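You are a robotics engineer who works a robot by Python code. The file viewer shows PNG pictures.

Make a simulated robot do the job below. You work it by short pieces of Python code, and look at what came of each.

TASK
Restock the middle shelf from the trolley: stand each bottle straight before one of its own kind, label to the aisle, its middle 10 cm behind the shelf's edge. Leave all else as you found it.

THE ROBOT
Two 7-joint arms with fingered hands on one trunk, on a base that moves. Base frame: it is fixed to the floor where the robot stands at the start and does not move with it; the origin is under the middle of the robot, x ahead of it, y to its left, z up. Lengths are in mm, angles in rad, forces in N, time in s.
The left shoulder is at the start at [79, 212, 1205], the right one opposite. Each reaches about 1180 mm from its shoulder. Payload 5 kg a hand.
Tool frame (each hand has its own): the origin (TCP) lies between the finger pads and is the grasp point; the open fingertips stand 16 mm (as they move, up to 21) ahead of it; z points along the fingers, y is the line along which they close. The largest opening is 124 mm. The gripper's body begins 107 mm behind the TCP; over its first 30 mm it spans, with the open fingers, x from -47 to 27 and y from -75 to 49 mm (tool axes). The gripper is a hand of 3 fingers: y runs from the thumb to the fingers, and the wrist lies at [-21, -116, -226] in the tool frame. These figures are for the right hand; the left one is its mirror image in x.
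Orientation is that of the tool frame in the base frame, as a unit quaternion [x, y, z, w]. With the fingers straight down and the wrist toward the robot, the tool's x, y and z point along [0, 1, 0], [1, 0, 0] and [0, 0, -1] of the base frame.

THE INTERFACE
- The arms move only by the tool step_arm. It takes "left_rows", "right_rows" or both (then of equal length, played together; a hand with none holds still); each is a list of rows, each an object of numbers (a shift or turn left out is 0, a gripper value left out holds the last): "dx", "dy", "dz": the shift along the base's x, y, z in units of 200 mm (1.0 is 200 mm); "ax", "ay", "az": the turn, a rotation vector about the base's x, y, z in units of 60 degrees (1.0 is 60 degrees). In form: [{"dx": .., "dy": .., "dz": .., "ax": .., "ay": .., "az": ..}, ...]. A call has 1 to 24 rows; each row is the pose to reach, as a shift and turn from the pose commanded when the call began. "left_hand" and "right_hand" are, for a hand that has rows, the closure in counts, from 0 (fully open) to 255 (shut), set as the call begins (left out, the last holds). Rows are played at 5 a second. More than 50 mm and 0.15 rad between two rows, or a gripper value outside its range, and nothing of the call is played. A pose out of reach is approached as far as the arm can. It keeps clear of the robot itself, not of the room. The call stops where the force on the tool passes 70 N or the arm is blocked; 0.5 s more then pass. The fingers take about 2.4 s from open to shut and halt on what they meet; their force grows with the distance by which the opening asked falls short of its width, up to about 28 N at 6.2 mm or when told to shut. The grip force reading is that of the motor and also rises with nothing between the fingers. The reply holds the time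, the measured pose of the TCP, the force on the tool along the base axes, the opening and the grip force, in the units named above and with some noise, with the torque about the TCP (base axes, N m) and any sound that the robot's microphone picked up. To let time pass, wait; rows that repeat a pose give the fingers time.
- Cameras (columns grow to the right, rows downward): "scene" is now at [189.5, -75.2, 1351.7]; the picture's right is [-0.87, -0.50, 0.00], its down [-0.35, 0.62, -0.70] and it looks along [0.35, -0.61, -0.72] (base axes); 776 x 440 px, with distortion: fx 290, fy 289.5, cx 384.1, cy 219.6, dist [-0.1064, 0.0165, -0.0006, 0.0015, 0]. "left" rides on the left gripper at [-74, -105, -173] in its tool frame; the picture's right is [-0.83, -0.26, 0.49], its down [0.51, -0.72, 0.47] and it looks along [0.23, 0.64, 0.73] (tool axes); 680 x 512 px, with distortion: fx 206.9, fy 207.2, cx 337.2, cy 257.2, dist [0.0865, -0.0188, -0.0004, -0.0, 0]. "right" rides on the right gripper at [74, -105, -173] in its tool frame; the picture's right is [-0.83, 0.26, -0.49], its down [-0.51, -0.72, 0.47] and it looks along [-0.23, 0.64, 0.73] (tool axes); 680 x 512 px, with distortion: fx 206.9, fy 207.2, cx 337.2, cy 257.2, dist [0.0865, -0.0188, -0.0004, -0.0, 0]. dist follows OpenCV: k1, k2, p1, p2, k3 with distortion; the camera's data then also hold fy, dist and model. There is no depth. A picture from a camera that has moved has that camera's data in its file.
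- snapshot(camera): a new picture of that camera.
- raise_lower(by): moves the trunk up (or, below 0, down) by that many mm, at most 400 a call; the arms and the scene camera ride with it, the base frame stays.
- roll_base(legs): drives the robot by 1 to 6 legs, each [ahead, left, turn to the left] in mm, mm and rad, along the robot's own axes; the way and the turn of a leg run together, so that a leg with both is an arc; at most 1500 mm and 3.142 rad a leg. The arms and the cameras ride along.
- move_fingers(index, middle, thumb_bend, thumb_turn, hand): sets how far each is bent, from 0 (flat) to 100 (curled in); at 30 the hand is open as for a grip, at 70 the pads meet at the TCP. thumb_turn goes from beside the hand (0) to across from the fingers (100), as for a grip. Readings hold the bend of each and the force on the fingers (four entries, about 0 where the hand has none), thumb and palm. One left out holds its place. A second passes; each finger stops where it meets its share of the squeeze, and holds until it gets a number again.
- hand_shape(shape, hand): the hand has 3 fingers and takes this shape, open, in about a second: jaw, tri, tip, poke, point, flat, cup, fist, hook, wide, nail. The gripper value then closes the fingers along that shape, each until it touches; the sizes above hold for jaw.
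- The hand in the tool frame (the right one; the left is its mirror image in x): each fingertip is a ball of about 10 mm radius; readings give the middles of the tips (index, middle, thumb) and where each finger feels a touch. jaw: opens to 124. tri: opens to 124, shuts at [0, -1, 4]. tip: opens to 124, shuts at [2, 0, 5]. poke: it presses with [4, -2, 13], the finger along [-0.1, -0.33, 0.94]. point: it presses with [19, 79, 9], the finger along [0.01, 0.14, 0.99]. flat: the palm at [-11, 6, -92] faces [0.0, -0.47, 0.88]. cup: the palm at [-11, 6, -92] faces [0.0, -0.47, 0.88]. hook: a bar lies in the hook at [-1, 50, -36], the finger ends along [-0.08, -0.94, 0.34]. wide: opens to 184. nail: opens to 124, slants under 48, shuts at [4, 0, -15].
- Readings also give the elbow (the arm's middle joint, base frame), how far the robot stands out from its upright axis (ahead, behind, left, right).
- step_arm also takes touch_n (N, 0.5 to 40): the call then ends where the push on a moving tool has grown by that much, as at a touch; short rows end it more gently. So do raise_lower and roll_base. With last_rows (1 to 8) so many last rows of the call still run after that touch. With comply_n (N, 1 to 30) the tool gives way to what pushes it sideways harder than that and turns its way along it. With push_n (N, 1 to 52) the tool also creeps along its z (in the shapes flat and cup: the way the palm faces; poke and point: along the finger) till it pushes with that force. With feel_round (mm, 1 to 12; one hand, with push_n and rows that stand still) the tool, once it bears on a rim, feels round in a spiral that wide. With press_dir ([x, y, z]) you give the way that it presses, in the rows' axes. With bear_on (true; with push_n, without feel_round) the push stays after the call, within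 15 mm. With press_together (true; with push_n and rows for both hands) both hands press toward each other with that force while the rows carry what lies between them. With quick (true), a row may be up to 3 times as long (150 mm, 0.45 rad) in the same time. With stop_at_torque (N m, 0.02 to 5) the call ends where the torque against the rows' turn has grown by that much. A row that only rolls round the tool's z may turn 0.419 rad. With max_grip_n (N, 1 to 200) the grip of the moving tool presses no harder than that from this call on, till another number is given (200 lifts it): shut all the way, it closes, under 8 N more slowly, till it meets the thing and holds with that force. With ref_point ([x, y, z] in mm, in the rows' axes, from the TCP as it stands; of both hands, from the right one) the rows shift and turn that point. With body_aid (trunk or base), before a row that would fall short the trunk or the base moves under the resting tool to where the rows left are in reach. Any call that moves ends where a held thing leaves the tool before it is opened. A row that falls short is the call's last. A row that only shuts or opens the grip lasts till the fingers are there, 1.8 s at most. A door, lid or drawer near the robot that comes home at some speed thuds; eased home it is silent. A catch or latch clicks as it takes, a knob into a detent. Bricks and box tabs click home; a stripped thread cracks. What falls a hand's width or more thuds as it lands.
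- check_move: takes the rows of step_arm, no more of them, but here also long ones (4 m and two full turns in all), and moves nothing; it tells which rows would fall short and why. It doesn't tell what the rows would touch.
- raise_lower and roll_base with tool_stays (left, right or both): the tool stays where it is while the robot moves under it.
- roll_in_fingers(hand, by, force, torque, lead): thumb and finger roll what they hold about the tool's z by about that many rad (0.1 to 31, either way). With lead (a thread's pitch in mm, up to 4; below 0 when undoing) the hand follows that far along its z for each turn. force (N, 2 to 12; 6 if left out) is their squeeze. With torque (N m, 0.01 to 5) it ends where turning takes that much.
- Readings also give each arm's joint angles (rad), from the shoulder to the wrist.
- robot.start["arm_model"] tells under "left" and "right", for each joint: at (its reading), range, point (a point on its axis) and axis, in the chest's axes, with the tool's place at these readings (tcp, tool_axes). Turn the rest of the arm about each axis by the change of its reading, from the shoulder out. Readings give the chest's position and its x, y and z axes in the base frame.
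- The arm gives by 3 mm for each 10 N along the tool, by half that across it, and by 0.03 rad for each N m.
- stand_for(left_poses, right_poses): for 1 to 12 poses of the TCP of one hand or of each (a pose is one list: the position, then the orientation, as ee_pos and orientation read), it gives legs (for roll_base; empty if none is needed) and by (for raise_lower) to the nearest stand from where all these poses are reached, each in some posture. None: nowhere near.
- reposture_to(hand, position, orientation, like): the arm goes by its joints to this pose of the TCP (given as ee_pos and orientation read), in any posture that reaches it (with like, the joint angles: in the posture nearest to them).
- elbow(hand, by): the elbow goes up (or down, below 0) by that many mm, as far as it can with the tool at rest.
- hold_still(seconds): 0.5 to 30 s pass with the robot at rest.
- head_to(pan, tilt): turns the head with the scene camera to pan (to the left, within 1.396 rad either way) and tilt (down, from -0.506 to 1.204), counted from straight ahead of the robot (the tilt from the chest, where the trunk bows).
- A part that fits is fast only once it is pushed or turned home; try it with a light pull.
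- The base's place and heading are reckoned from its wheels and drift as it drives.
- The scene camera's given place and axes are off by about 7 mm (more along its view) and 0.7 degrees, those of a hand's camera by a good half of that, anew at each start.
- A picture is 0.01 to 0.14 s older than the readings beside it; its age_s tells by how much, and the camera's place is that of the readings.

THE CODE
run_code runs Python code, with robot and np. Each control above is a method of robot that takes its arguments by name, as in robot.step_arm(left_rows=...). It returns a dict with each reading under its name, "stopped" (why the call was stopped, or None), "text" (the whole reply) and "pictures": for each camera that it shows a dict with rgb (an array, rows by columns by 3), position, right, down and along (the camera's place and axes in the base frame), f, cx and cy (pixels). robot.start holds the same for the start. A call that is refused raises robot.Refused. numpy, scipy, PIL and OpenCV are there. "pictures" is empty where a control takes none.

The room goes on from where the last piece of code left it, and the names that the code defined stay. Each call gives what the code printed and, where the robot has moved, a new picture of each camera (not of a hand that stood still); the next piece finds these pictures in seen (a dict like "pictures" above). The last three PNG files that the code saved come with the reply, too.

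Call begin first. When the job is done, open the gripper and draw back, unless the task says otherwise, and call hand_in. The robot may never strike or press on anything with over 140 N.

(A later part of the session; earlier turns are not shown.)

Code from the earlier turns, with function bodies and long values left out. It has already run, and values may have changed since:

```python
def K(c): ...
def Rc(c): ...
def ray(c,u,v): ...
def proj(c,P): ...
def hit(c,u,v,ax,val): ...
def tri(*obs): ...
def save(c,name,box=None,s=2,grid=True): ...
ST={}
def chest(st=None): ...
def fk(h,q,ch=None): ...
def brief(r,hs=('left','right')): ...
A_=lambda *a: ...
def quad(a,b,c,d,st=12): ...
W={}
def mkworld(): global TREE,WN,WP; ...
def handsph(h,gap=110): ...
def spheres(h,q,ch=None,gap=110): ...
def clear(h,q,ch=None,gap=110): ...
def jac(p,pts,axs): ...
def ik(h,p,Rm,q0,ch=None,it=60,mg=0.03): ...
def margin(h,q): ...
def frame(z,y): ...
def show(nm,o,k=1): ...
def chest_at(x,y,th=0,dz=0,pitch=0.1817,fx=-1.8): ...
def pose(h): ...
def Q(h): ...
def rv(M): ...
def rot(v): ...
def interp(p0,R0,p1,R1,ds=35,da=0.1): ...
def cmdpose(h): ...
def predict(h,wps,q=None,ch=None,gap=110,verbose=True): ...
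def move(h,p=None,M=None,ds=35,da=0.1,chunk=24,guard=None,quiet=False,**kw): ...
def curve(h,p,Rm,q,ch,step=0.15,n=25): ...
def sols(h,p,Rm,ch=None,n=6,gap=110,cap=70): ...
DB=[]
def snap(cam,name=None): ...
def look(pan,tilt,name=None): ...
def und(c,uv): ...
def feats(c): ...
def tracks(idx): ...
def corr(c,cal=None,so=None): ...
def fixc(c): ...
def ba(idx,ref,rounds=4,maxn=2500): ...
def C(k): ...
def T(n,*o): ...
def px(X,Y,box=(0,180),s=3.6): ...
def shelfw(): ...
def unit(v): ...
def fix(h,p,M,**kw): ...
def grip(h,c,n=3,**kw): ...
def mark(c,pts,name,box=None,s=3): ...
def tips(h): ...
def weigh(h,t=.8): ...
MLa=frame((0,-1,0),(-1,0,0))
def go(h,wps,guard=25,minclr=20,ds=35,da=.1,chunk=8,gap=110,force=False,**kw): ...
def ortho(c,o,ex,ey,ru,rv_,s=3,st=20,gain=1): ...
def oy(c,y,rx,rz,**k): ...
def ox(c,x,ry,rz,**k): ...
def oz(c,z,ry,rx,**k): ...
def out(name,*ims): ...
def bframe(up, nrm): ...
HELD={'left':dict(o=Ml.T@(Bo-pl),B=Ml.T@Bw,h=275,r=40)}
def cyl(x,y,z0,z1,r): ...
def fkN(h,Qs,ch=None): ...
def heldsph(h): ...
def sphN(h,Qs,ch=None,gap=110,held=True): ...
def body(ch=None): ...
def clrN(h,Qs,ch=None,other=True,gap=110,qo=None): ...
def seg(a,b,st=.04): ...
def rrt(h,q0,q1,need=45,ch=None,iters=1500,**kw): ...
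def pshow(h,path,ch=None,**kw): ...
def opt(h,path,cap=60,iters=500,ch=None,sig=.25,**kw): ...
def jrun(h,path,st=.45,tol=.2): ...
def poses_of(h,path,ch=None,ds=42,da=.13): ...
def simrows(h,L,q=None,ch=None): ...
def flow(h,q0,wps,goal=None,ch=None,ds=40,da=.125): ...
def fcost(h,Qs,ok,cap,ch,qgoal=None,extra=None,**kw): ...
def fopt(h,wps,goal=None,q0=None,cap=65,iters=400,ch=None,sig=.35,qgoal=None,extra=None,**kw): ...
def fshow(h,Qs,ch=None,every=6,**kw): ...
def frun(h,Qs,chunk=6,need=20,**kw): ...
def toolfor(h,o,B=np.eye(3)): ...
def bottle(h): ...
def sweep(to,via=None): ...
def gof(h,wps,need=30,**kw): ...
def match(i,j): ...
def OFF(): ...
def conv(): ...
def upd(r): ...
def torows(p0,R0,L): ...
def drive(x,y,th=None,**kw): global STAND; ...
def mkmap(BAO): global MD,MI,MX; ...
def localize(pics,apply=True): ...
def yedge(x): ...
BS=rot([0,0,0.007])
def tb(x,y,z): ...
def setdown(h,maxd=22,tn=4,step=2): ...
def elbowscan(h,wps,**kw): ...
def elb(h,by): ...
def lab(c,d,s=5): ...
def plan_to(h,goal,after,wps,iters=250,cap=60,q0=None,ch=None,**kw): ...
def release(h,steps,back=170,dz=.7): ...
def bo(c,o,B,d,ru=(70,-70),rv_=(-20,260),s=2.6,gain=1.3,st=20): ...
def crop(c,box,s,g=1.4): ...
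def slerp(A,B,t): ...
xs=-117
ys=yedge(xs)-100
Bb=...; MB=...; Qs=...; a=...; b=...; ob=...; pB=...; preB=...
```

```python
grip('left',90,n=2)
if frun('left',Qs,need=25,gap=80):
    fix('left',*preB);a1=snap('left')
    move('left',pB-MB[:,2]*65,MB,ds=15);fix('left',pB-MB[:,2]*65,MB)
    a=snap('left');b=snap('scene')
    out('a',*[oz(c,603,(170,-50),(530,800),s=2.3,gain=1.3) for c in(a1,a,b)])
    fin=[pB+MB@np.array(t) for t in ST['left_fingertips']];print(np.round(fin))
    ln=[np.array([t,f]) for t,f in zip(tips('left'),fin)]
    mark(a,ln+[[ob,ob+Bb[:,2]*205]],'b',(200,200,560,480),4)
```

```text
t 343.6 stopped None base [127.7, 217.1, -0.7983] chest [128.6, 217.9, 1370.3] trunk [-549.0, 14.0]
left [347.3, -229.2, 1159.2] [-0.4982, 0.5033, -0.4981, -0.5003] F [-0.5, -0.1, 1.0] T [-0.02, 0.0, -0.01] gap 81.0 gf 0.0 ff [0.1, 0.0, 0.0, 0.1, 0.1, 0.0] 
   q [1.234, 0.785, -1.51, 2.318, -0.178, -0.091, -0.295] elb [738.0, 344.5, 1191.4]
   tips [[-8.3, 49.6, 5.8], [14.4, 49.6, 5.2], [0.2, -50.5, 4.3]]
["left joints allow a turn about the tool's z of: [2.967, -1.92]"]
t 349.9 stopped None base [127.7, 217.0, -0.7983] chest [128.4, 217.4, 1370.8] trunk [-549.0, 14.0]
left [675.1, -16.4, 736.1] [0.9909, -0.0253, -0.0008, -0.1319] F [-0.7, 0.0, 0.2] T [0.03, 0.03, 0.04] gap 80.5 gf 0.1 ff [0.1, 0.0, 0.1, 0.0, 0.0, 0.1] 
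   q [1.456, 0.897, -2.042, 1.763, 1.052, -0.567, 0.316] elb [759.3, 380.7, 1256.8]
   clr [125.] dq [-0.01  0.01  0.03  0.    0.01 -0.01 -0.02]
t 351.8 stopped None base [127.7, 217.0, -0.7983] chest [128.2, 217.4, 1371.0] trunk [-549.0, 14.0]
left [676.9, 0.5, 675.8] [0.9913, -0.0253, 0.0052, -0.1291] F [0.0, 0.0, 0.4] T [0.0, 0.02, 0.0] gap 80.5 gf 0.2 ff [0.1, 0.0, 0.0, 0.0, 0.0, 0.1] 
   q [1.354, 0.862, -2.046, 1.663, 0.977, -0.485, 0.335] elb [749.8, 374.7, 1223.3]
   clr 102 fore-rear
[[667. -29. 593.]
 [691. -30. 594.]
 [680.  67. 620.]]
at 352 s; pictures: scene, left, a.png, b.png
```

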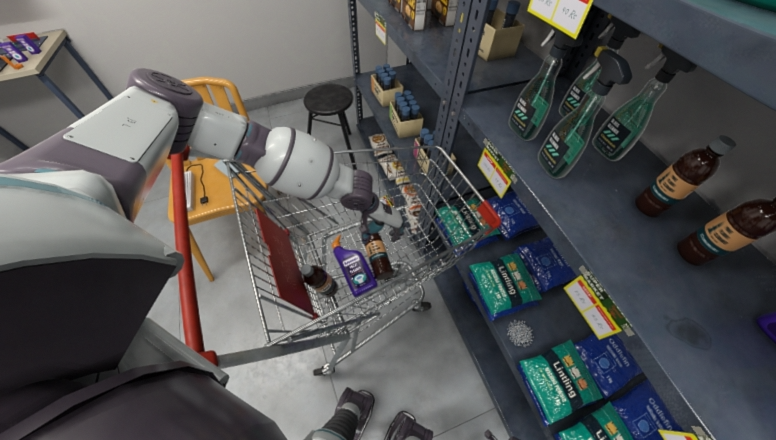

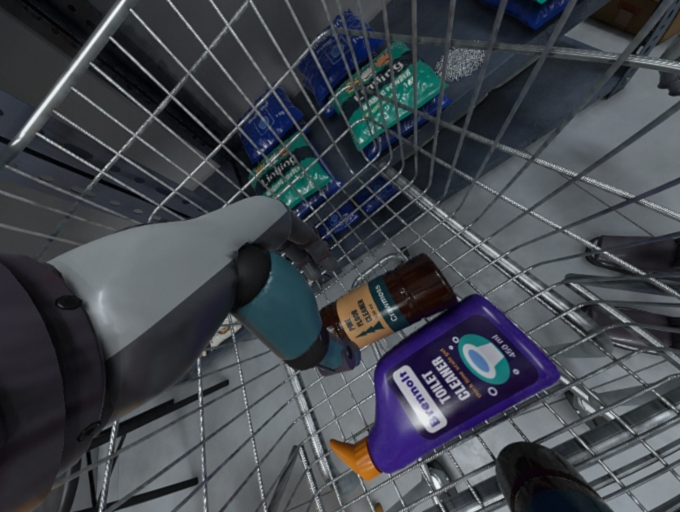

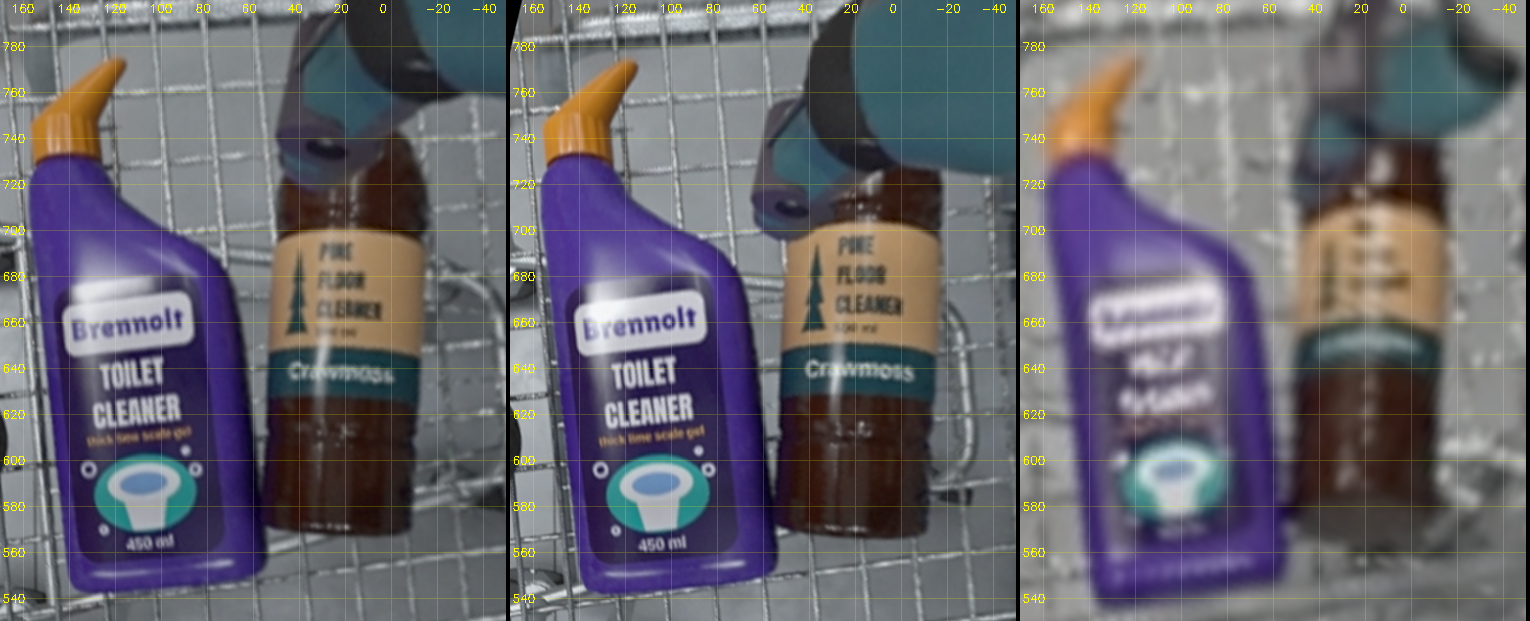

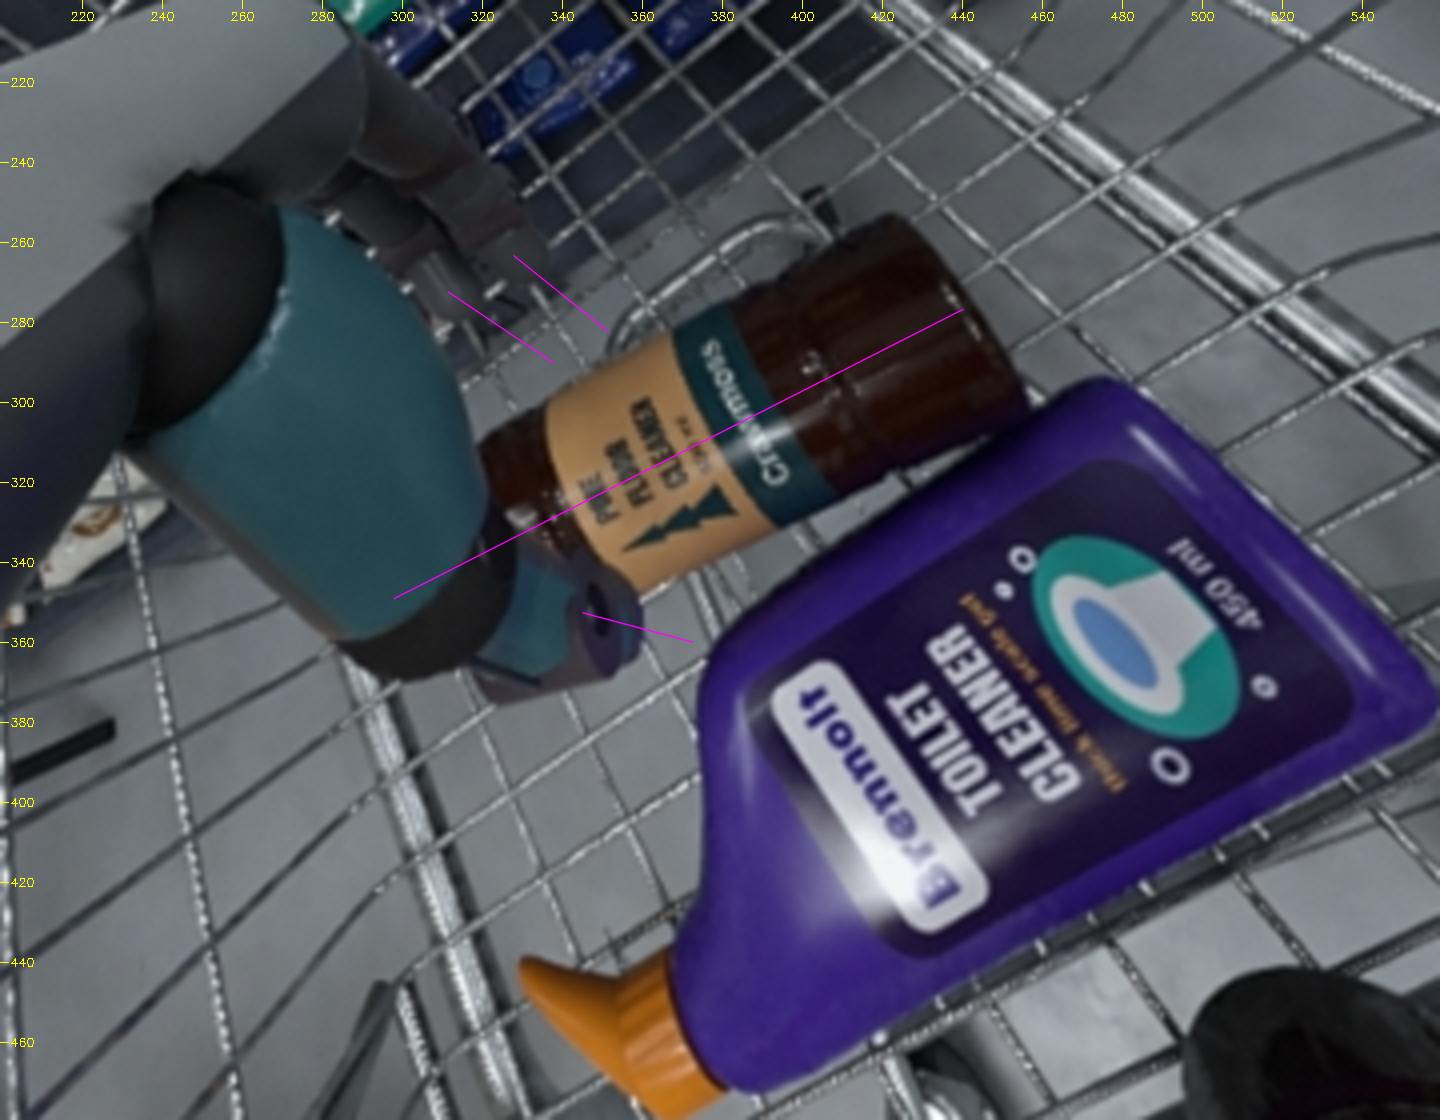

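```python
ob=A_(570,22,605);pB=ob+Bb[:,2]*106-MB[:,2]*6
ok=move('left',pB,MB,ds=8,touch_n=3)
print(ST['left_finger forces'])
if ok:
    fix('left',pB,MB);grip('left',255,n=6)
a=snap('left');mark(a,tips('left')+[[ob,ob+Bb[:,2]*205]],'b',(200,170,560,450),4)
```

```text
STOP stopped in row 9 (left hand): the force on the tool changed by as much as was asked; the commanded pose now lies on the row's line, as far along as the tool got err 4.0 0.004
left joints allow a turn about the tool's z of: [0.0, -2.967]
stopped in row 9 (left hand): the force on the tool changed by as much as was asked; the commanded pose now lies on the row's line, as far along as the tool got
t 355.6 stopped stopped in row 9 (left hand): the force on the tool changed by as much as was asked; the commanded pose now lies on the row's line, as far along as the tool got base [127.7, 217.1, -0.7983] chest [128.3, 217.9, 1370.8] trunk [-550.0, 14.0]
left [676.2, 13.2, 614.3] [0.9911, -0.0243, 0.0052, -0.131] F [0.7, 0.3, -0.1] T [-0.02, 0.02, 0.0] gap 80.2 gf 0.1 ff [0.0, 0.1, 0.0, 0.1, 0.1, 0.1] 
   q [1.264, 0.815, -2.046, 1.55, 0.937, -0.407, 0.34] elb [734.6, 363.8, 1186.9]
[0.0, 0.1, 0.0, 0.1, 0.1, 0.1]
at 356 s; pictures: scene, left, b.png
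```

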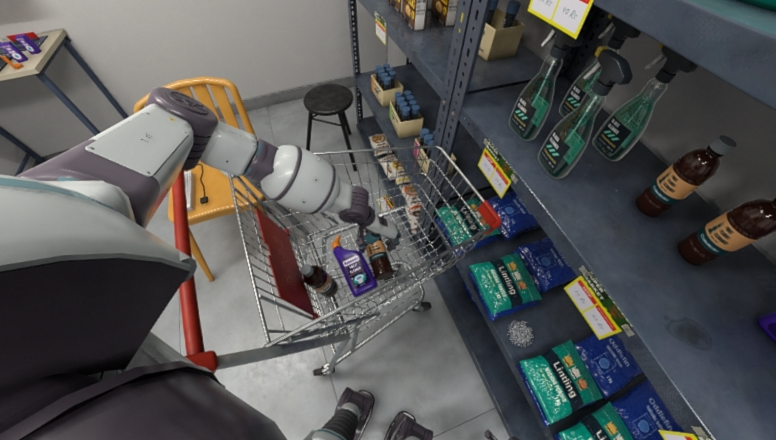

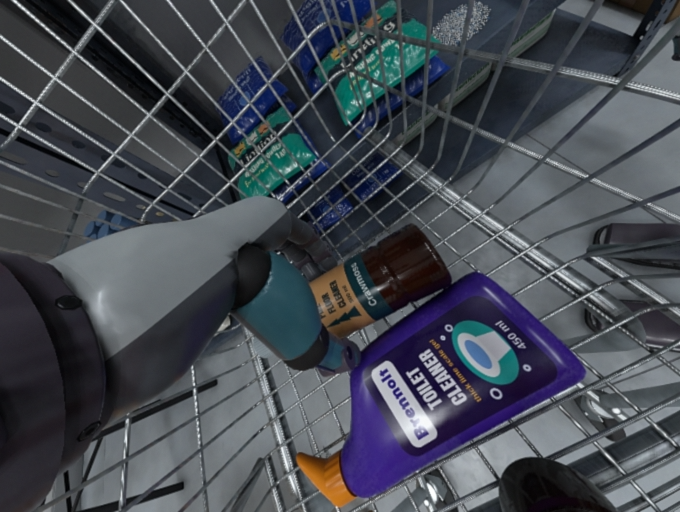

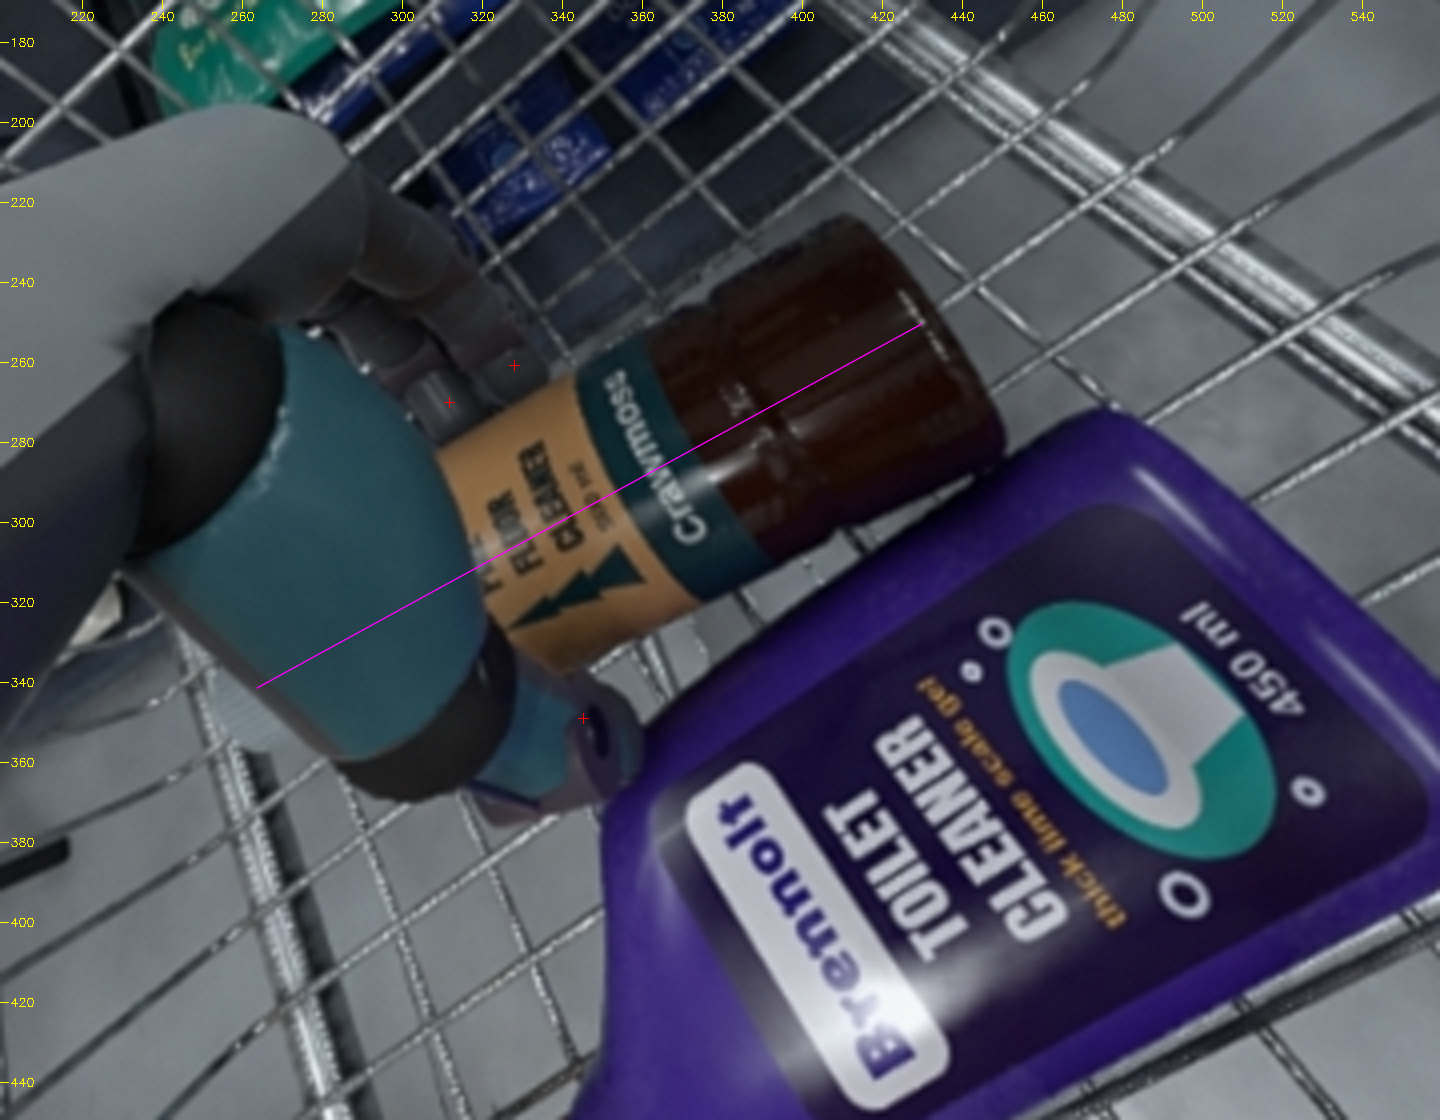

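```python
import inspect
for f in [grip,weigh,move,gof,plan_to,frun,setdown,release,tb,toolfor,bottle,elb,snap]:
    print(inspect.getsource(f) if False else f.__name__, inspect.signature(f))
print(pose('left'),Q('left'),tips('left'))
print(HELD)
print(W.keys())
```

```text
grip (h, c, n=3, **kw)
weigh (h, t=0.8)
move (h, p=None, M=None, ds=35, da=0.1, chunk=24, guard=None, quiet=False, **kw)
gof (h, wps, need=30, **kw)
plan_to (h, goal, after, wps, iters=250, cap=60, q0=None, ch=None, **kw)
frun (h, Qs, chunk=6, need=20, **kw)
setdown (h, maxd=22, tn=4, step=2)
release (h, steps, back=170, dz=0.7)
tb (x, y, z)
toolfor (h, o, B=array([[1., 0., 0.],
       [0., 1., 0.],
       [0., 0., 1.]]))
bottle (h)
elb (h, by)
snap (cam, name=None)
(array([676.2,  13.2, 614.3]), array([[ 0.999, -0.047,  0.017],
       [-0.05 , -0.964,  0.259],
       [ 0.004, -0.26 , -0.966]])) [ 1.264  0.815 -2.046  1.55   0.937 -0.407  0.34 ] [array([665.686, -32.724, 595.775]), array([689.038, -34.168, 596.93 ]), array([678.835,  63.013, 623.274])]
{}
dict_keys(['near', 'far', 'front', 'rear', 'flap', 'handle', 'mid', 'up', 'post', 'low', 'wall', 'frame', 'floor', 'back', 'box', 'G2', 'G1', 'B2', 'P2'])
at 356 s; pictures: none, as the robot has not moved
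```

```python
c=snap('left','pre')
print(type(c))
save(c,'a.png',None,1.5) if False else None
import cv2
from PIL import Image
r=robot.snapshot(camera='left')
im=r['pictures']['left']['rgb']
Image.fromarray(im).resize((1360,1024)).save('a.png')
print(r['text'][:1500])
```

```text
<class 'dict'>
taken
at 356 s; pictures: a.png
```

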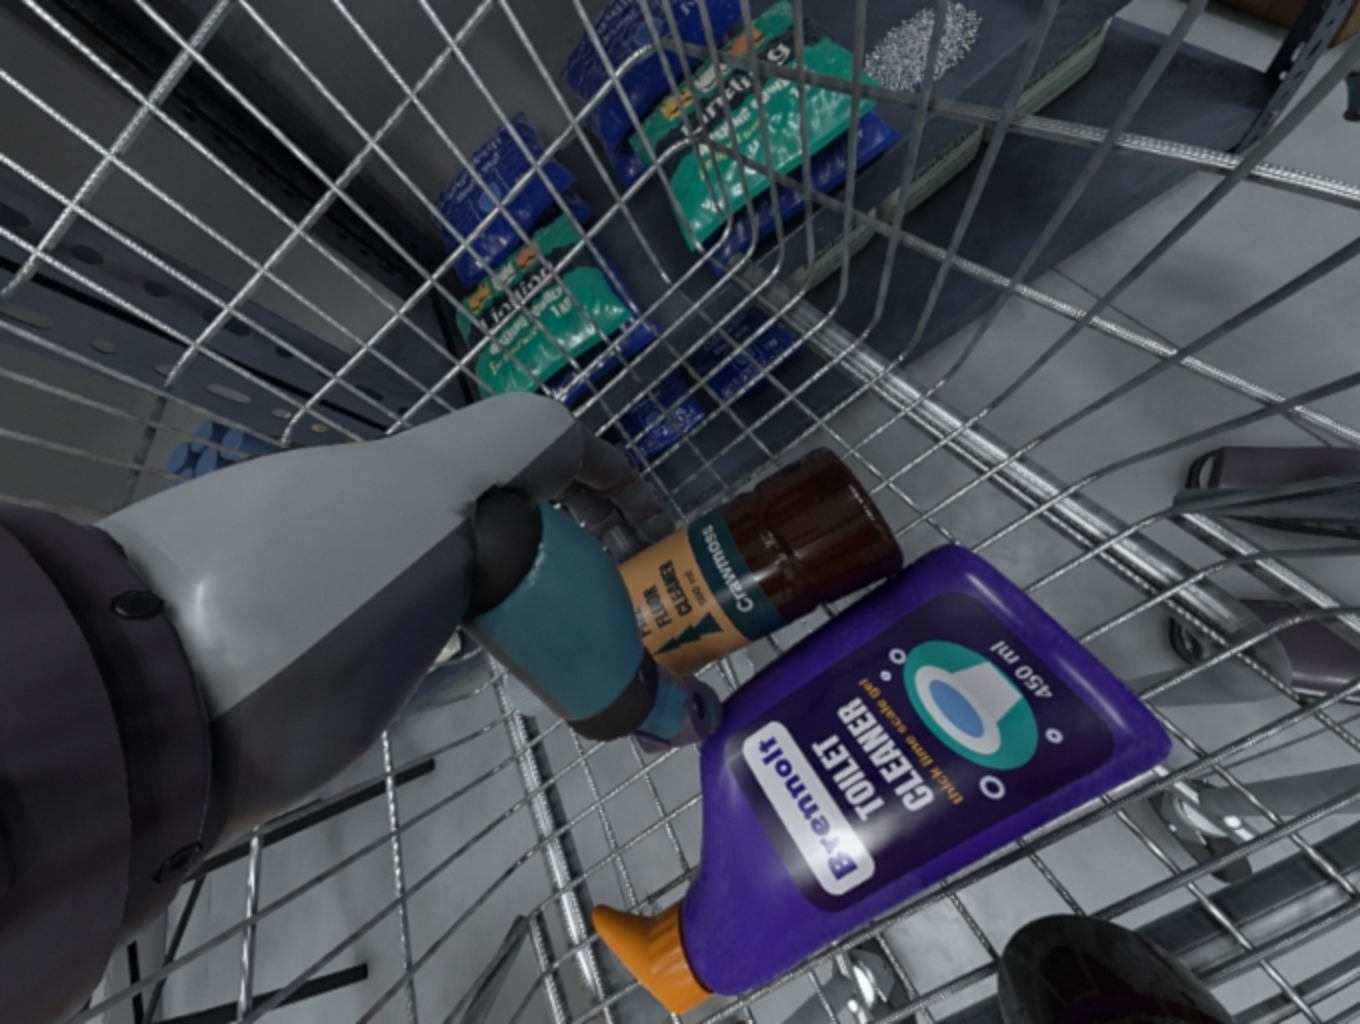

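```python
p,M=pose('left')
r=move('left',p+np.array([0,-3,0]),M,ds=2,touch_n=3)
p,M=pose('left')
r=move('left',p+np.array([0,0,-6]),M,ds=2,touch_n=3)
print(pose('left')[0],tips('left'))
print(r['text'][:1800] if isinstance(r,dict) else r)
```

```text
t 356.4 stopped None base [127.7, 217.0, -0.7983] chest [128.0, 217.3, 1370.9] trunk [-550.0, 14.0]
left [675.2, 12.2, 614.7] [0.9912, -0.0243, 0.0052, -0.1301] F [-1.1, -0.5, 0.2] T [-0.01, -0.04, 0.0] gap 80.4 gf 0.0 ff [0.0, 0.0, 0.0, 0.0, 0.0, 0.0] 
   q [1.262, 0.812, -2.044, 1.548, 0.935, -0.407, 0.344] elb [738.2, 361.7, 1187.4]
   clr 77 fore-rear
t 357.8 stopped None base [127.7, 217.0, -0.7983] chest [128.0, 217.3, 1370.9] trunk [-550.0, 14.0]
left [673.9, 13.0, 609.0] [0.9912, -0.0243, 0.0042, -0.13] F [-1.0, -1.0, 0.9] T [0.04, 0.01, -0.01] gap 80.4 gf 0.1 ff [0.1, 0.1, 0.0, 0.1, 1.3, 0.0] 
   q [1.251, 0.806, -2.042, 1.538, 0.932, -0.401, 0.344] elb [735.4, 363.1, 1182.4]
   clr 75 fore-rear
[673.9  13.  609. ] [array([663.36 , -32.962, 590.587]), array([686.715, -34.399, 591.697]), array([676.54 ,  62.831, 617.871])]
True
at 358 s; pictures: scene, left
```

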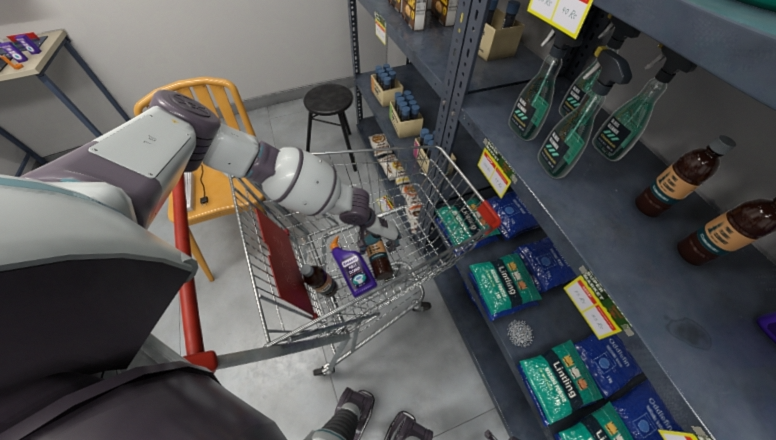

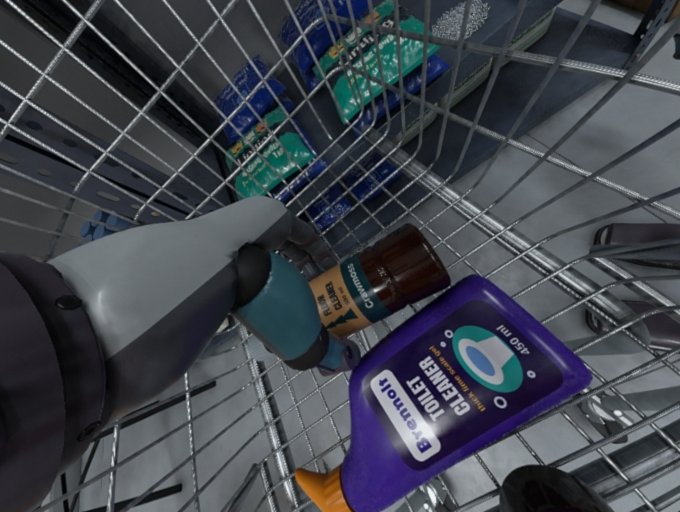

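```python
grip('left',104,n=2)
p,M=pose('left')
r=move('left',p+np.array([0,0,-3]),M,ds=1.5,touch_n=3)
grip('left',255,n=6)
print(pose('left')[0],tips('left'))
```

```text
t 358.9 stopped None base [127.7, 217.1, -0.7983] chest [128.0, 217.8, 1370.8] trunk [-550.0, 14.0]
left [673.7, 14.6, 608.6] [0.9913, -0.0243, 0.0062, -0.1291] F [0.2, 2.8, 1.9] T [-0.05, 0.0, -0.01] gap 72.2 gf 0.1 ff [2.6, 0.9, 0.0, 0.0, 0.0, 0.0] 
   q [1.25, 0.81, -2.04, 1.539, 0.929, -0.4, 0.346] elb [735.5, 360.5, 1186.4]
   tips [[-7.8, 43.5, 5.2], [14.3, 44.9, 5.1], [0.1, -49.1, 4.1]]
["left joints allow a turn about the tool's z of: [0.0, -2.967]"]
STOP stopped in row 2 (left hand): the force on the tool changed by as much as was asked; the commanded pose now lies on the row's line, as far along as the tool got err 5.3 0.003
left joints allow a turn about the tool's z of: [0.0, -2.967]
stopped in row 2 (left hand): the force on the tool changed by as much as was asked; the commanded pose now lies on the row's line, as far along as the tool got
t 359.9 stopped stopped in row 2 (left hand): the force on the tool changed by as much as was asked; the commanded pose now lies on the row's line, as far along as the tool got base [127.7, 217.1, -0.7983] chest [127.8, 217.9, 1370.9] trunk [-550.0, 14.0]
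left [673.8, 14.3, 610.9] [0.9913, -0.0253, 0.0052, -0.1291] F [0.4, 2.9, 3.4] T [-0.08, 0.05, -0.04] gap 73.6 gf 0.0 ff [4.8, 0.0, 0.0, 0.0, 0.0, 0.0] 
   q [1.251, 0.813, -2.04, 1.543, 0.929, -0.4, 0.344] elb [738.0, 364.9, 1183.8]
t 361.9 stopped None base [127.7, 217.1, -0.7983] chest [128.1, 217.4, 1370.8] trunk [-550.0, 14.0]
left [673.9, 12.6, 607.5] [0.9914, -0.0223, 0.0062, -0.1291] F [0.8, 1.8, 0.0] T [-0.02, -0.04, 0.13] gap 54.0 gf 28.1 ff [13.1, 12.9, 0.0, 0.1, 27.1, 0.1] 
   q [1.246, 0.81, -2.035, 1.538, 0.922, -0.403, 0.351] elb [736.6, 362.6, 1183.3]
   tips [[-7.8, 36.5, 5.0], [14.4, 36.7, 4.8], [-2.7, -38.9, 3.4]]
["left joints allow a turn about the tool's z of: [0.0, -2.967]"]
[673.9  12.6 607.5] [array([664.643, -21.011, 593.263]), array([686.807, -22.273, 593.551]), array([672.922,  51.158, 614.164])]
at 362 s; pictures: scene, left
```

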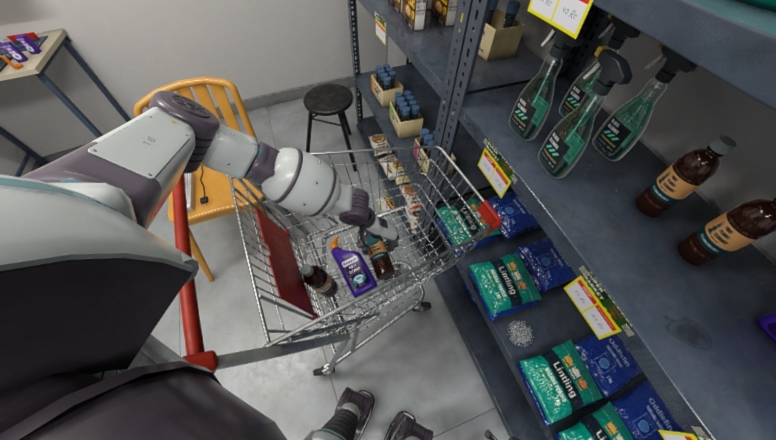

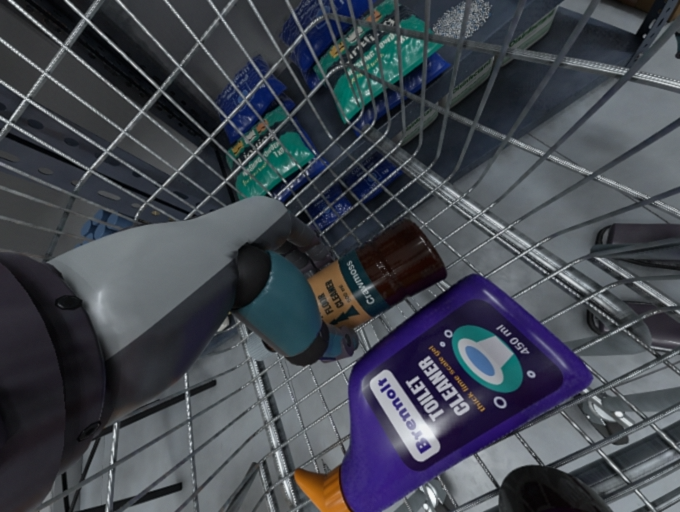

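```python
p,M=pose('left')
w0=weigh('left')
r=move('left',p+np.array([0,-3,30]),M,ds=6)
w1=weigh('left')
print(w0,w1)
r=move('left',p+np.array([0,-5,90]),M,ds=12)
print(weigh('left'))
cB1=snap('left','B1h1')
sB1=snap('scene','B1s1')
```

```text
00.0], 'left_finger forces': [12.0, 13.4, 0.0, 0.1, 26.9, 0.0], 'left_fingertips': [[-8.7, 36.9, 5.3], [14.4, 36.7, 4.8], [-2.7, -38.9, 3.4]], 'left_touch': [[-9.1, 30.9, 2.7], [15.3, 29.8, 2.6], [-2.1, -31.7, 2.2]], 'left_joint angles': [1.246, 0.808, -2.035, 1.538, 0.923, -0.403, 0.351], 'left_elbow': [736.6, 362.6, 1183.3], 'right_ee_pos': [-118.4, -96.7, 255.0], 'right_orientation': [0.9051, 0.0795, -0.1673, -0.3828], 'right_force': [-0.3, 0.4, 0.1], 'right_mean force': [-0.12, -0.22, -0.26], 'right_ft_torque': [-0.02, -0.05, 0.02], 'right_finger_gap': 68.1, 'right_grasp_force': 0.0, 'right_shape': 'jaw', 'right_bend': [47.0, 47.0, 49.0, 100.0], 'right_finger forces': [0.0, 0.1, 0.1, 0.1, 0.0, 0.0], 'right_fingertips': [[9.6, 44.7, 5.5], [-15.4, 44.9, 4.9], [0.8, -45.7, 4.6]], 'right_joint angles': [0.066, 0.26, -0.147, 0.524, 0.251, -0.695, 0.438], 'right_elbow': [-108.1, -16.7, 899.2], 'trunk travel left (down, up)': [-550.0, 14.0], 'robot x, y, heading': [127.7, 217.1, -0.7983], 'stands out': [605.0, 260.0, 629.0, 469.0], 'chest position': [128.1, 217.6, 1370.9], 'chest axes': [[0.6897835533408293, -0.7022947170102445, -0.1757], [0.713394482380092, 0.7007946935512859, -0.0001], [0.12321302883760249, -0.12534085337456477, 0.9844]], 'head pan, tilt': [0.45, 1.0], 'pictures': {}} {'stopped': None, 'text': 'time: 365.1\nleft_ee_pos: [667.3, -10.3, 639.6]\nleft_orientation: [0.991, -0.038, 0.007, -0.13]\nleft_force: [0.6, -0.5, -5.3]\nleft_mean force: [0.23, 0.06, -4.99]\nleft_ft_torque: [0.01, -0.1, 0.0]\nleft_finger_gap: 52.8\nleft_grasp_force: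 28.2\nleft_shape: jaw\nleft_bend: [52.0, 52.0, 55.0, 100.0]\nleft_finger forces: [12.9, 14.7, 0.0, 0.0, 26.4, 0.1]\nleft_fingertips: [[-8.7, 36.9, 5.3], [14.4, 36.7, 4.8], [0.6, -39.2, 3.8]]\nleft_touch: [[-9.5, 31.2, 3.0], [15.3, 31.2, 3.4], [0.1, -31.6, 1.0]]\nleft_joint angles: [1.286, 0.843, -2.028, 1.606, 0.935, -0.447, 0.342]\nleft_elbow: [744.5, 347.7, 1202.2]\nright_ee_pos: [-128.8, -94.7, 255.0]\nright_orientation: [0.906, 0.067, -0.162, -0.385]\nright_force: [1.0, 0.3, -0.1]\nright_mean force: [-0.05, -0.12, 0.07]\nright_ft_torque: [-0.01, -0.03, 0.01]\nright_finger_gap: 68.1\nright_grasp_force: 0.2\nright_shape: jaw\nright_bend: [47.0, 47.0, 49.0, 100.0]\nright_finger forces: [0.0, 0.0, 0.0, 0.0, 0.0, 0.0]\nright_fingertips: [[9.6, 44.7, 5.5], [-15.4, 44.9, 4.9], [0.8, -45.7, 4.6]]\nright_joint angles: [0.066, 0.26, -0.147, 0.524, 0.251, -0.695, 0.438]\nright_elbow: [-116.4, -15.1, 899.2]\ntrunk travel left (down, up): [-550.0, 14.0]\nrobot x, y, heading: [125.8, 212.1, -0.826]\nstands out: [608.0, 260.0, 641.0, 469.0]\nchest position: [126.6, 212.3, 1370.9]\nchest axes: [[0.6701, -0.7211, -0.1762], [0.7325, 0.6807, -0.0001], [0.12, -0.129, 0.9844]]\nhead pan, tilt: [0.45, 1.0]', 'time': 365.1, 'left_ee_pos': [675.1, 9.8, 639.6], 'left_orientation': [0.9912, -0.0243, 0.0052, -0.1301], 'left_force': [0.6, -0.5, -5.3], 'left_mean force': [0.23, 0.06, -4.99], 'left_ft_torque': [0.01, -0.1, 0.0], 'left_finger_gap': 52.8, 'left_grasp_force': 28.2, 'left_shape': 'jaw', 'left_bend': [52.0, 52.0, 55.0, 100.0], 'left_finger forces': [12.9, 14.7, 0.0, 0.0, 26.4, 0.1], 'left_fingertips': [[-8.7, 36.9, 5.3], [14.4, 36.7, 4.8], [0.6, -39.2, 3.8]], 'left_touch': [[-9.5, 31.2, 3.0], [15.3, 31.2, 3.4], [0.1, -31.6, 1.0]], 'left_joint angles': [1.286, 0.843, -2.028, 1.606, 0.935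, -0.447, 0.342], 'left_elbow': [742.4, 369.8, 1202.2], 'right_ee_pos': [-118.3, -96.6, 255.0], 'right_orientation': [0.9051, 0.0795, -0.1673, -0.3828], 'right_force': [1.0, 0.3, -0.1], 'right_mean force': [-0.05, -0.12, 0.07], 'right_ft_torque': [-0.01, -0.03, 0.01], 'right_finger_gap': 68.1, 'right_grasp_force': 0.2, 'right_shape': 'jaw', 'right_bend': [47.0, 47.0, 49.0, 100.0], 'right_finger forces': [0.0, 0.0, 0.0, 0.0, 0.0, 0.0], 'right_fingertips': [[9.6, 44.7, 5.5], [-15.4, 44.9, 4.9], [0.8, -45.7, 4.6]], 'right_joint angles': [0.066, 0.26, -0.147, 0.524, 0.251, -0.695, 0.438], 'right_elbow': [-108.1, -16.7, 899.2], 'trunk travel left (down, up)': [-550.0, 14.0], 'robot x, y, heading': [127.7, 217.1, -0.7983], 'stands out': [608.0, 260.0, 641.0, 469.0], 'chest position': [128.5, 217.4, 1370.9], 'chest axes': [[0.6897835533408293, -0.7022947170102445, -0.1762], [0.7133972475709047, 0.7006947317899981, -0.0001], [0.12352120969390437, -0.12563244308598998, 0.9844]], 'head pan, tilt': [0.45, 1.0], 'pictures': {}}
t 366.7 stopped None base [127.7, 217.1, -0.7983] chest [128.3, 217.6, 1371.0] trunk [-550.0, 14.0]
left [674.8, 9.6, 697.9] [0.9912, -0.0243, 0.0052, -0.1301] F [-0.4, 0.0, -5.2] T [0.02, -0.08, -0.03] gap 52.8 gf 27.9 ff [12.9, 14.6, 0.1, 0.0, 26.3, 0.1] 
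   q [1.368, 0.908, -2.023, 1.73, 0.969, -0.525, 0.335] elb [750.7, 395.3, 1235.8]
   clr 103 fore-rear
left F [-0.8, -0.7, -5.3] T [-0.03, -0.08, -0.01] gap 52.8 ff [12.9, 14.8, 0.0, 0.1, 26.3, 0.1] [675.0, 9.1, 698.0]
{'stopped': None, 'text': 'time: 367.5\nleft_ee_pos: [667.1, -11.0, 698.0]\nleft_orientation: [0.991, -0.038, 0.007, -0.13]\nleft_force: [-0.8, -0.7, -5.3]\nleft_mean force: [-0.04, 0.31, -4.83]\nleft_ft_torque: [-0.03, -0.08, -0.01]\nleft_finger_gap: 52.8\nleft_grasp_force: 28.3\nleft_shape: jaw\nleft_bend: [52.0, 52.0, 55.0, 100.0]\nleft_finger forces: [12.9, 14.8, 0.0, 0.1, 26.3, 0.1]\nleft_fingertips: [[-8.7, 36.9, 5.3], [14.4, 36.7, 4.8], [0.6, -39.2, 3.8]]\nleft_touch: [[-8.2, 30.9, 2.5], [15.1, 31.4, 3.0], [0.3, -31.8, 0.9]]\nleft_joint angles: [1.368, 0.908, -2.025, 1.728, 0.969, -0.525, 0.335]\nleft_elbow: [751.3, 369.2, 1232.7]\nright_ee_pos: [-128.9, -94.7, 254.9]\nright_orientation: [0.906, 0.067, -0.162, -0.385]\nright_force: [0.6, 0.0, -0.1]\nright_mean force: [0.33, 0.22, 0.09]\nright_ft_torque: [-0.02, 0.0, -0.04]\nright_finger_gap: 68.1\nright_grasp_force: 0.1\nright_shape: jaw\nright_bend: [47.0, 47.0, 49.0, 100.0]\nright_finger forces: [0.0, 0.0, 0.0, 0.0, 0.0, 0.0]\nright_fingertips: [[9.6, 44.7, 5.5], [-15.4, 44.9, 4.9], [0.8, -45.7, 4.6]]\nright_joint angles: [0.068, 0.26, -0.147, 0.522, 0.251, -0.693, 0.438]\nright_elbow: [-113.4, -12.9, 901.9]\ntrunk travel left (down, up): [-550.0, 14.0]\nrobot x, y, heading: [125.8, 212.1, -0.826]\nstands out: [609.0, 260.0, 661.0, 469.0]\nchest position: [126.5, 212.4, 1371.0]\nchest axes: [[0.6702, -0.7212, -0.1753], [0.7325, 0.6807, -0.0001], [0.1194, -0.1284, 0.9845]]\nhead pan, tilt: [0.45, 1.0]', 'time': 367.5, 'left_ee_pos': [675.0, 9.1, 698.0], 'left_orientation': [0.9912, -0.0243, 0.0052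, -0.1301], 'left_force': [-0.8, -0.7, -5.3], 'left_mean force': [-0.04, 0.31, -4.83], 'left_ft_torque': [-0.03, -0.08, -0.01], 'left_finger_gap': 52.8, 'left_grasp_force': 28.3, 'left_shape': 'jaw', 'left_bend': [52.0, 52.0, 55.0, 100.0], 'left_finger forces': [12.9, 14.8, 0.0, 0.1, 26.3, 0.1], 'left_fingertips': [[-8.7, 36.9, 5.3], [14.4, 36.7, 4.8], [0.6, -39.2, 3.8]], 'left_touch': [[-8.2, 30.9, 2.5], [15.1, 31.4, 3.0], [0.3, -31.8, 0.9]], 'left_joint angles': [1.368, 0.908, -2.025, 1.728, 0.969, -0.525, 0.335], 'left_elbow': [748.6, 391.5, 1232.7], 'right_ee_pos': [-118.4, -96.6, 254.9], 'right_orientation': [0.9051, 0.0795, -0.1673, -0.3828], 'right_force': [0.6, 0.0, -0.1], 'right_mean force': [0.33, 0.22, 0.09], 'right_ft_torque': [-0.02, 0.0, -0.04], 'right_finger_gap': 68.1, 'right_grasp_force': 0.1, 'right_shape': 'jaw', 'right_bend': [47.0, 47.0, 49.0, 100.0], 'right_finger forces': [0.0, 0.0, 0.0, 0.0, 0.0, 0.0], 'right_fingertips': [[9.6, 44.7, 5.5], [-15.4, 44.9, 4.9], [0.8, -45.7, 4.6]], 'right_joint angles': [0.068, 0.26, -0.147, 0.522, 0.251, -0.693, 0.438], 'right_elbow': [-105.2, -14.4, 901.9], 'trunk travel left (down, up)': [-550.0, 14.0], 'robot x, y, heading': [127.7, 217.1, -0.7983], 'stands out': [609.0, 260.0, 661.0, 469.0], 'chest position': [128.4, 217.5, 1371.0], 'chest axes': [[0.68988628029293, -0.7023919135807196, -0.1753], [0.7133972475709047, 0.7006947317899981, -0.0001], [0.12290484798130061, -0.12504926366313954, 0.9845]], 'head pan, tilt': [0.45, 1.0], 'pictures': {}}
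at 367 s; pictures: scene, left
```

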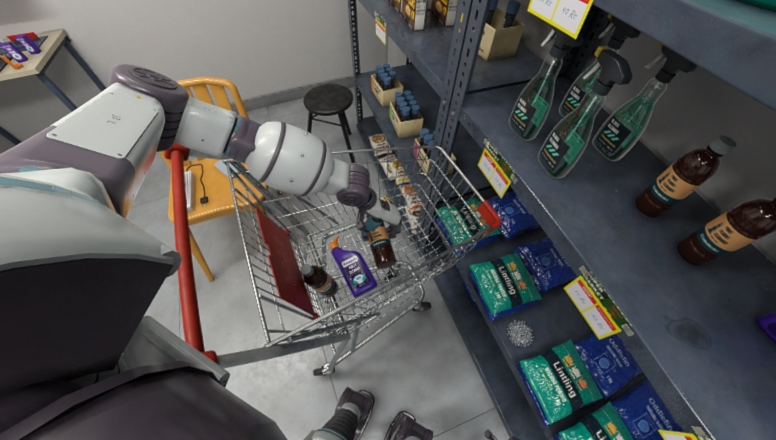

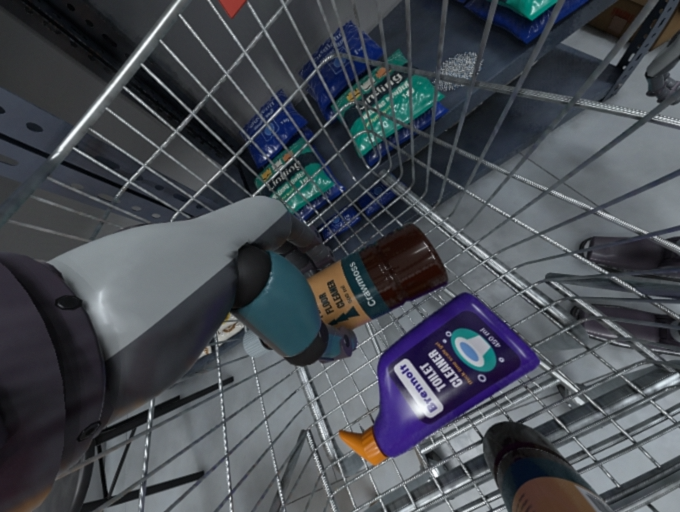

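```python
pl,Ml=pose('left')
print(Ml.T@Bb)
def circ(o,B,h,r,n=36):
    a=np.linspace(0,2*np.pi,n+1)
    return np.array([o+B[:,2]*h+r*(np.cos(t)*B[:,0]+np.sin(t)*B[:,1]) for t in a])
print(Bb, BS)
print(cB1.keys())
save(cB1,'a.png',(260,190,480,380),5)
save(sB1,'b.png',(330,180,440,290),9)
```

```text
[[ 0.     0.004  1.   ]
 [-0.966 -0.258  0.001]
 [ 0.258 -0.966  0.004]]
[[ 0.05   0.     0.999]
 [ 0.999  0.    -0.05 ]
 [-0.     1.     0.   ]] [[ 1.    -0.007  0.   ]
 [ 0.007  1.     0.   ]
 [ 0.     0.     1.   ]]
dict_keys(['position', 'right', 'down', 'along', 'f', 'cx', 'cy', 'fy', 'dist', 'model', 'age_s', 'rgb', 'cam', 'stand', 'name', 'st'])
at 367 s; pictures: a.png.png, b.png.png
```

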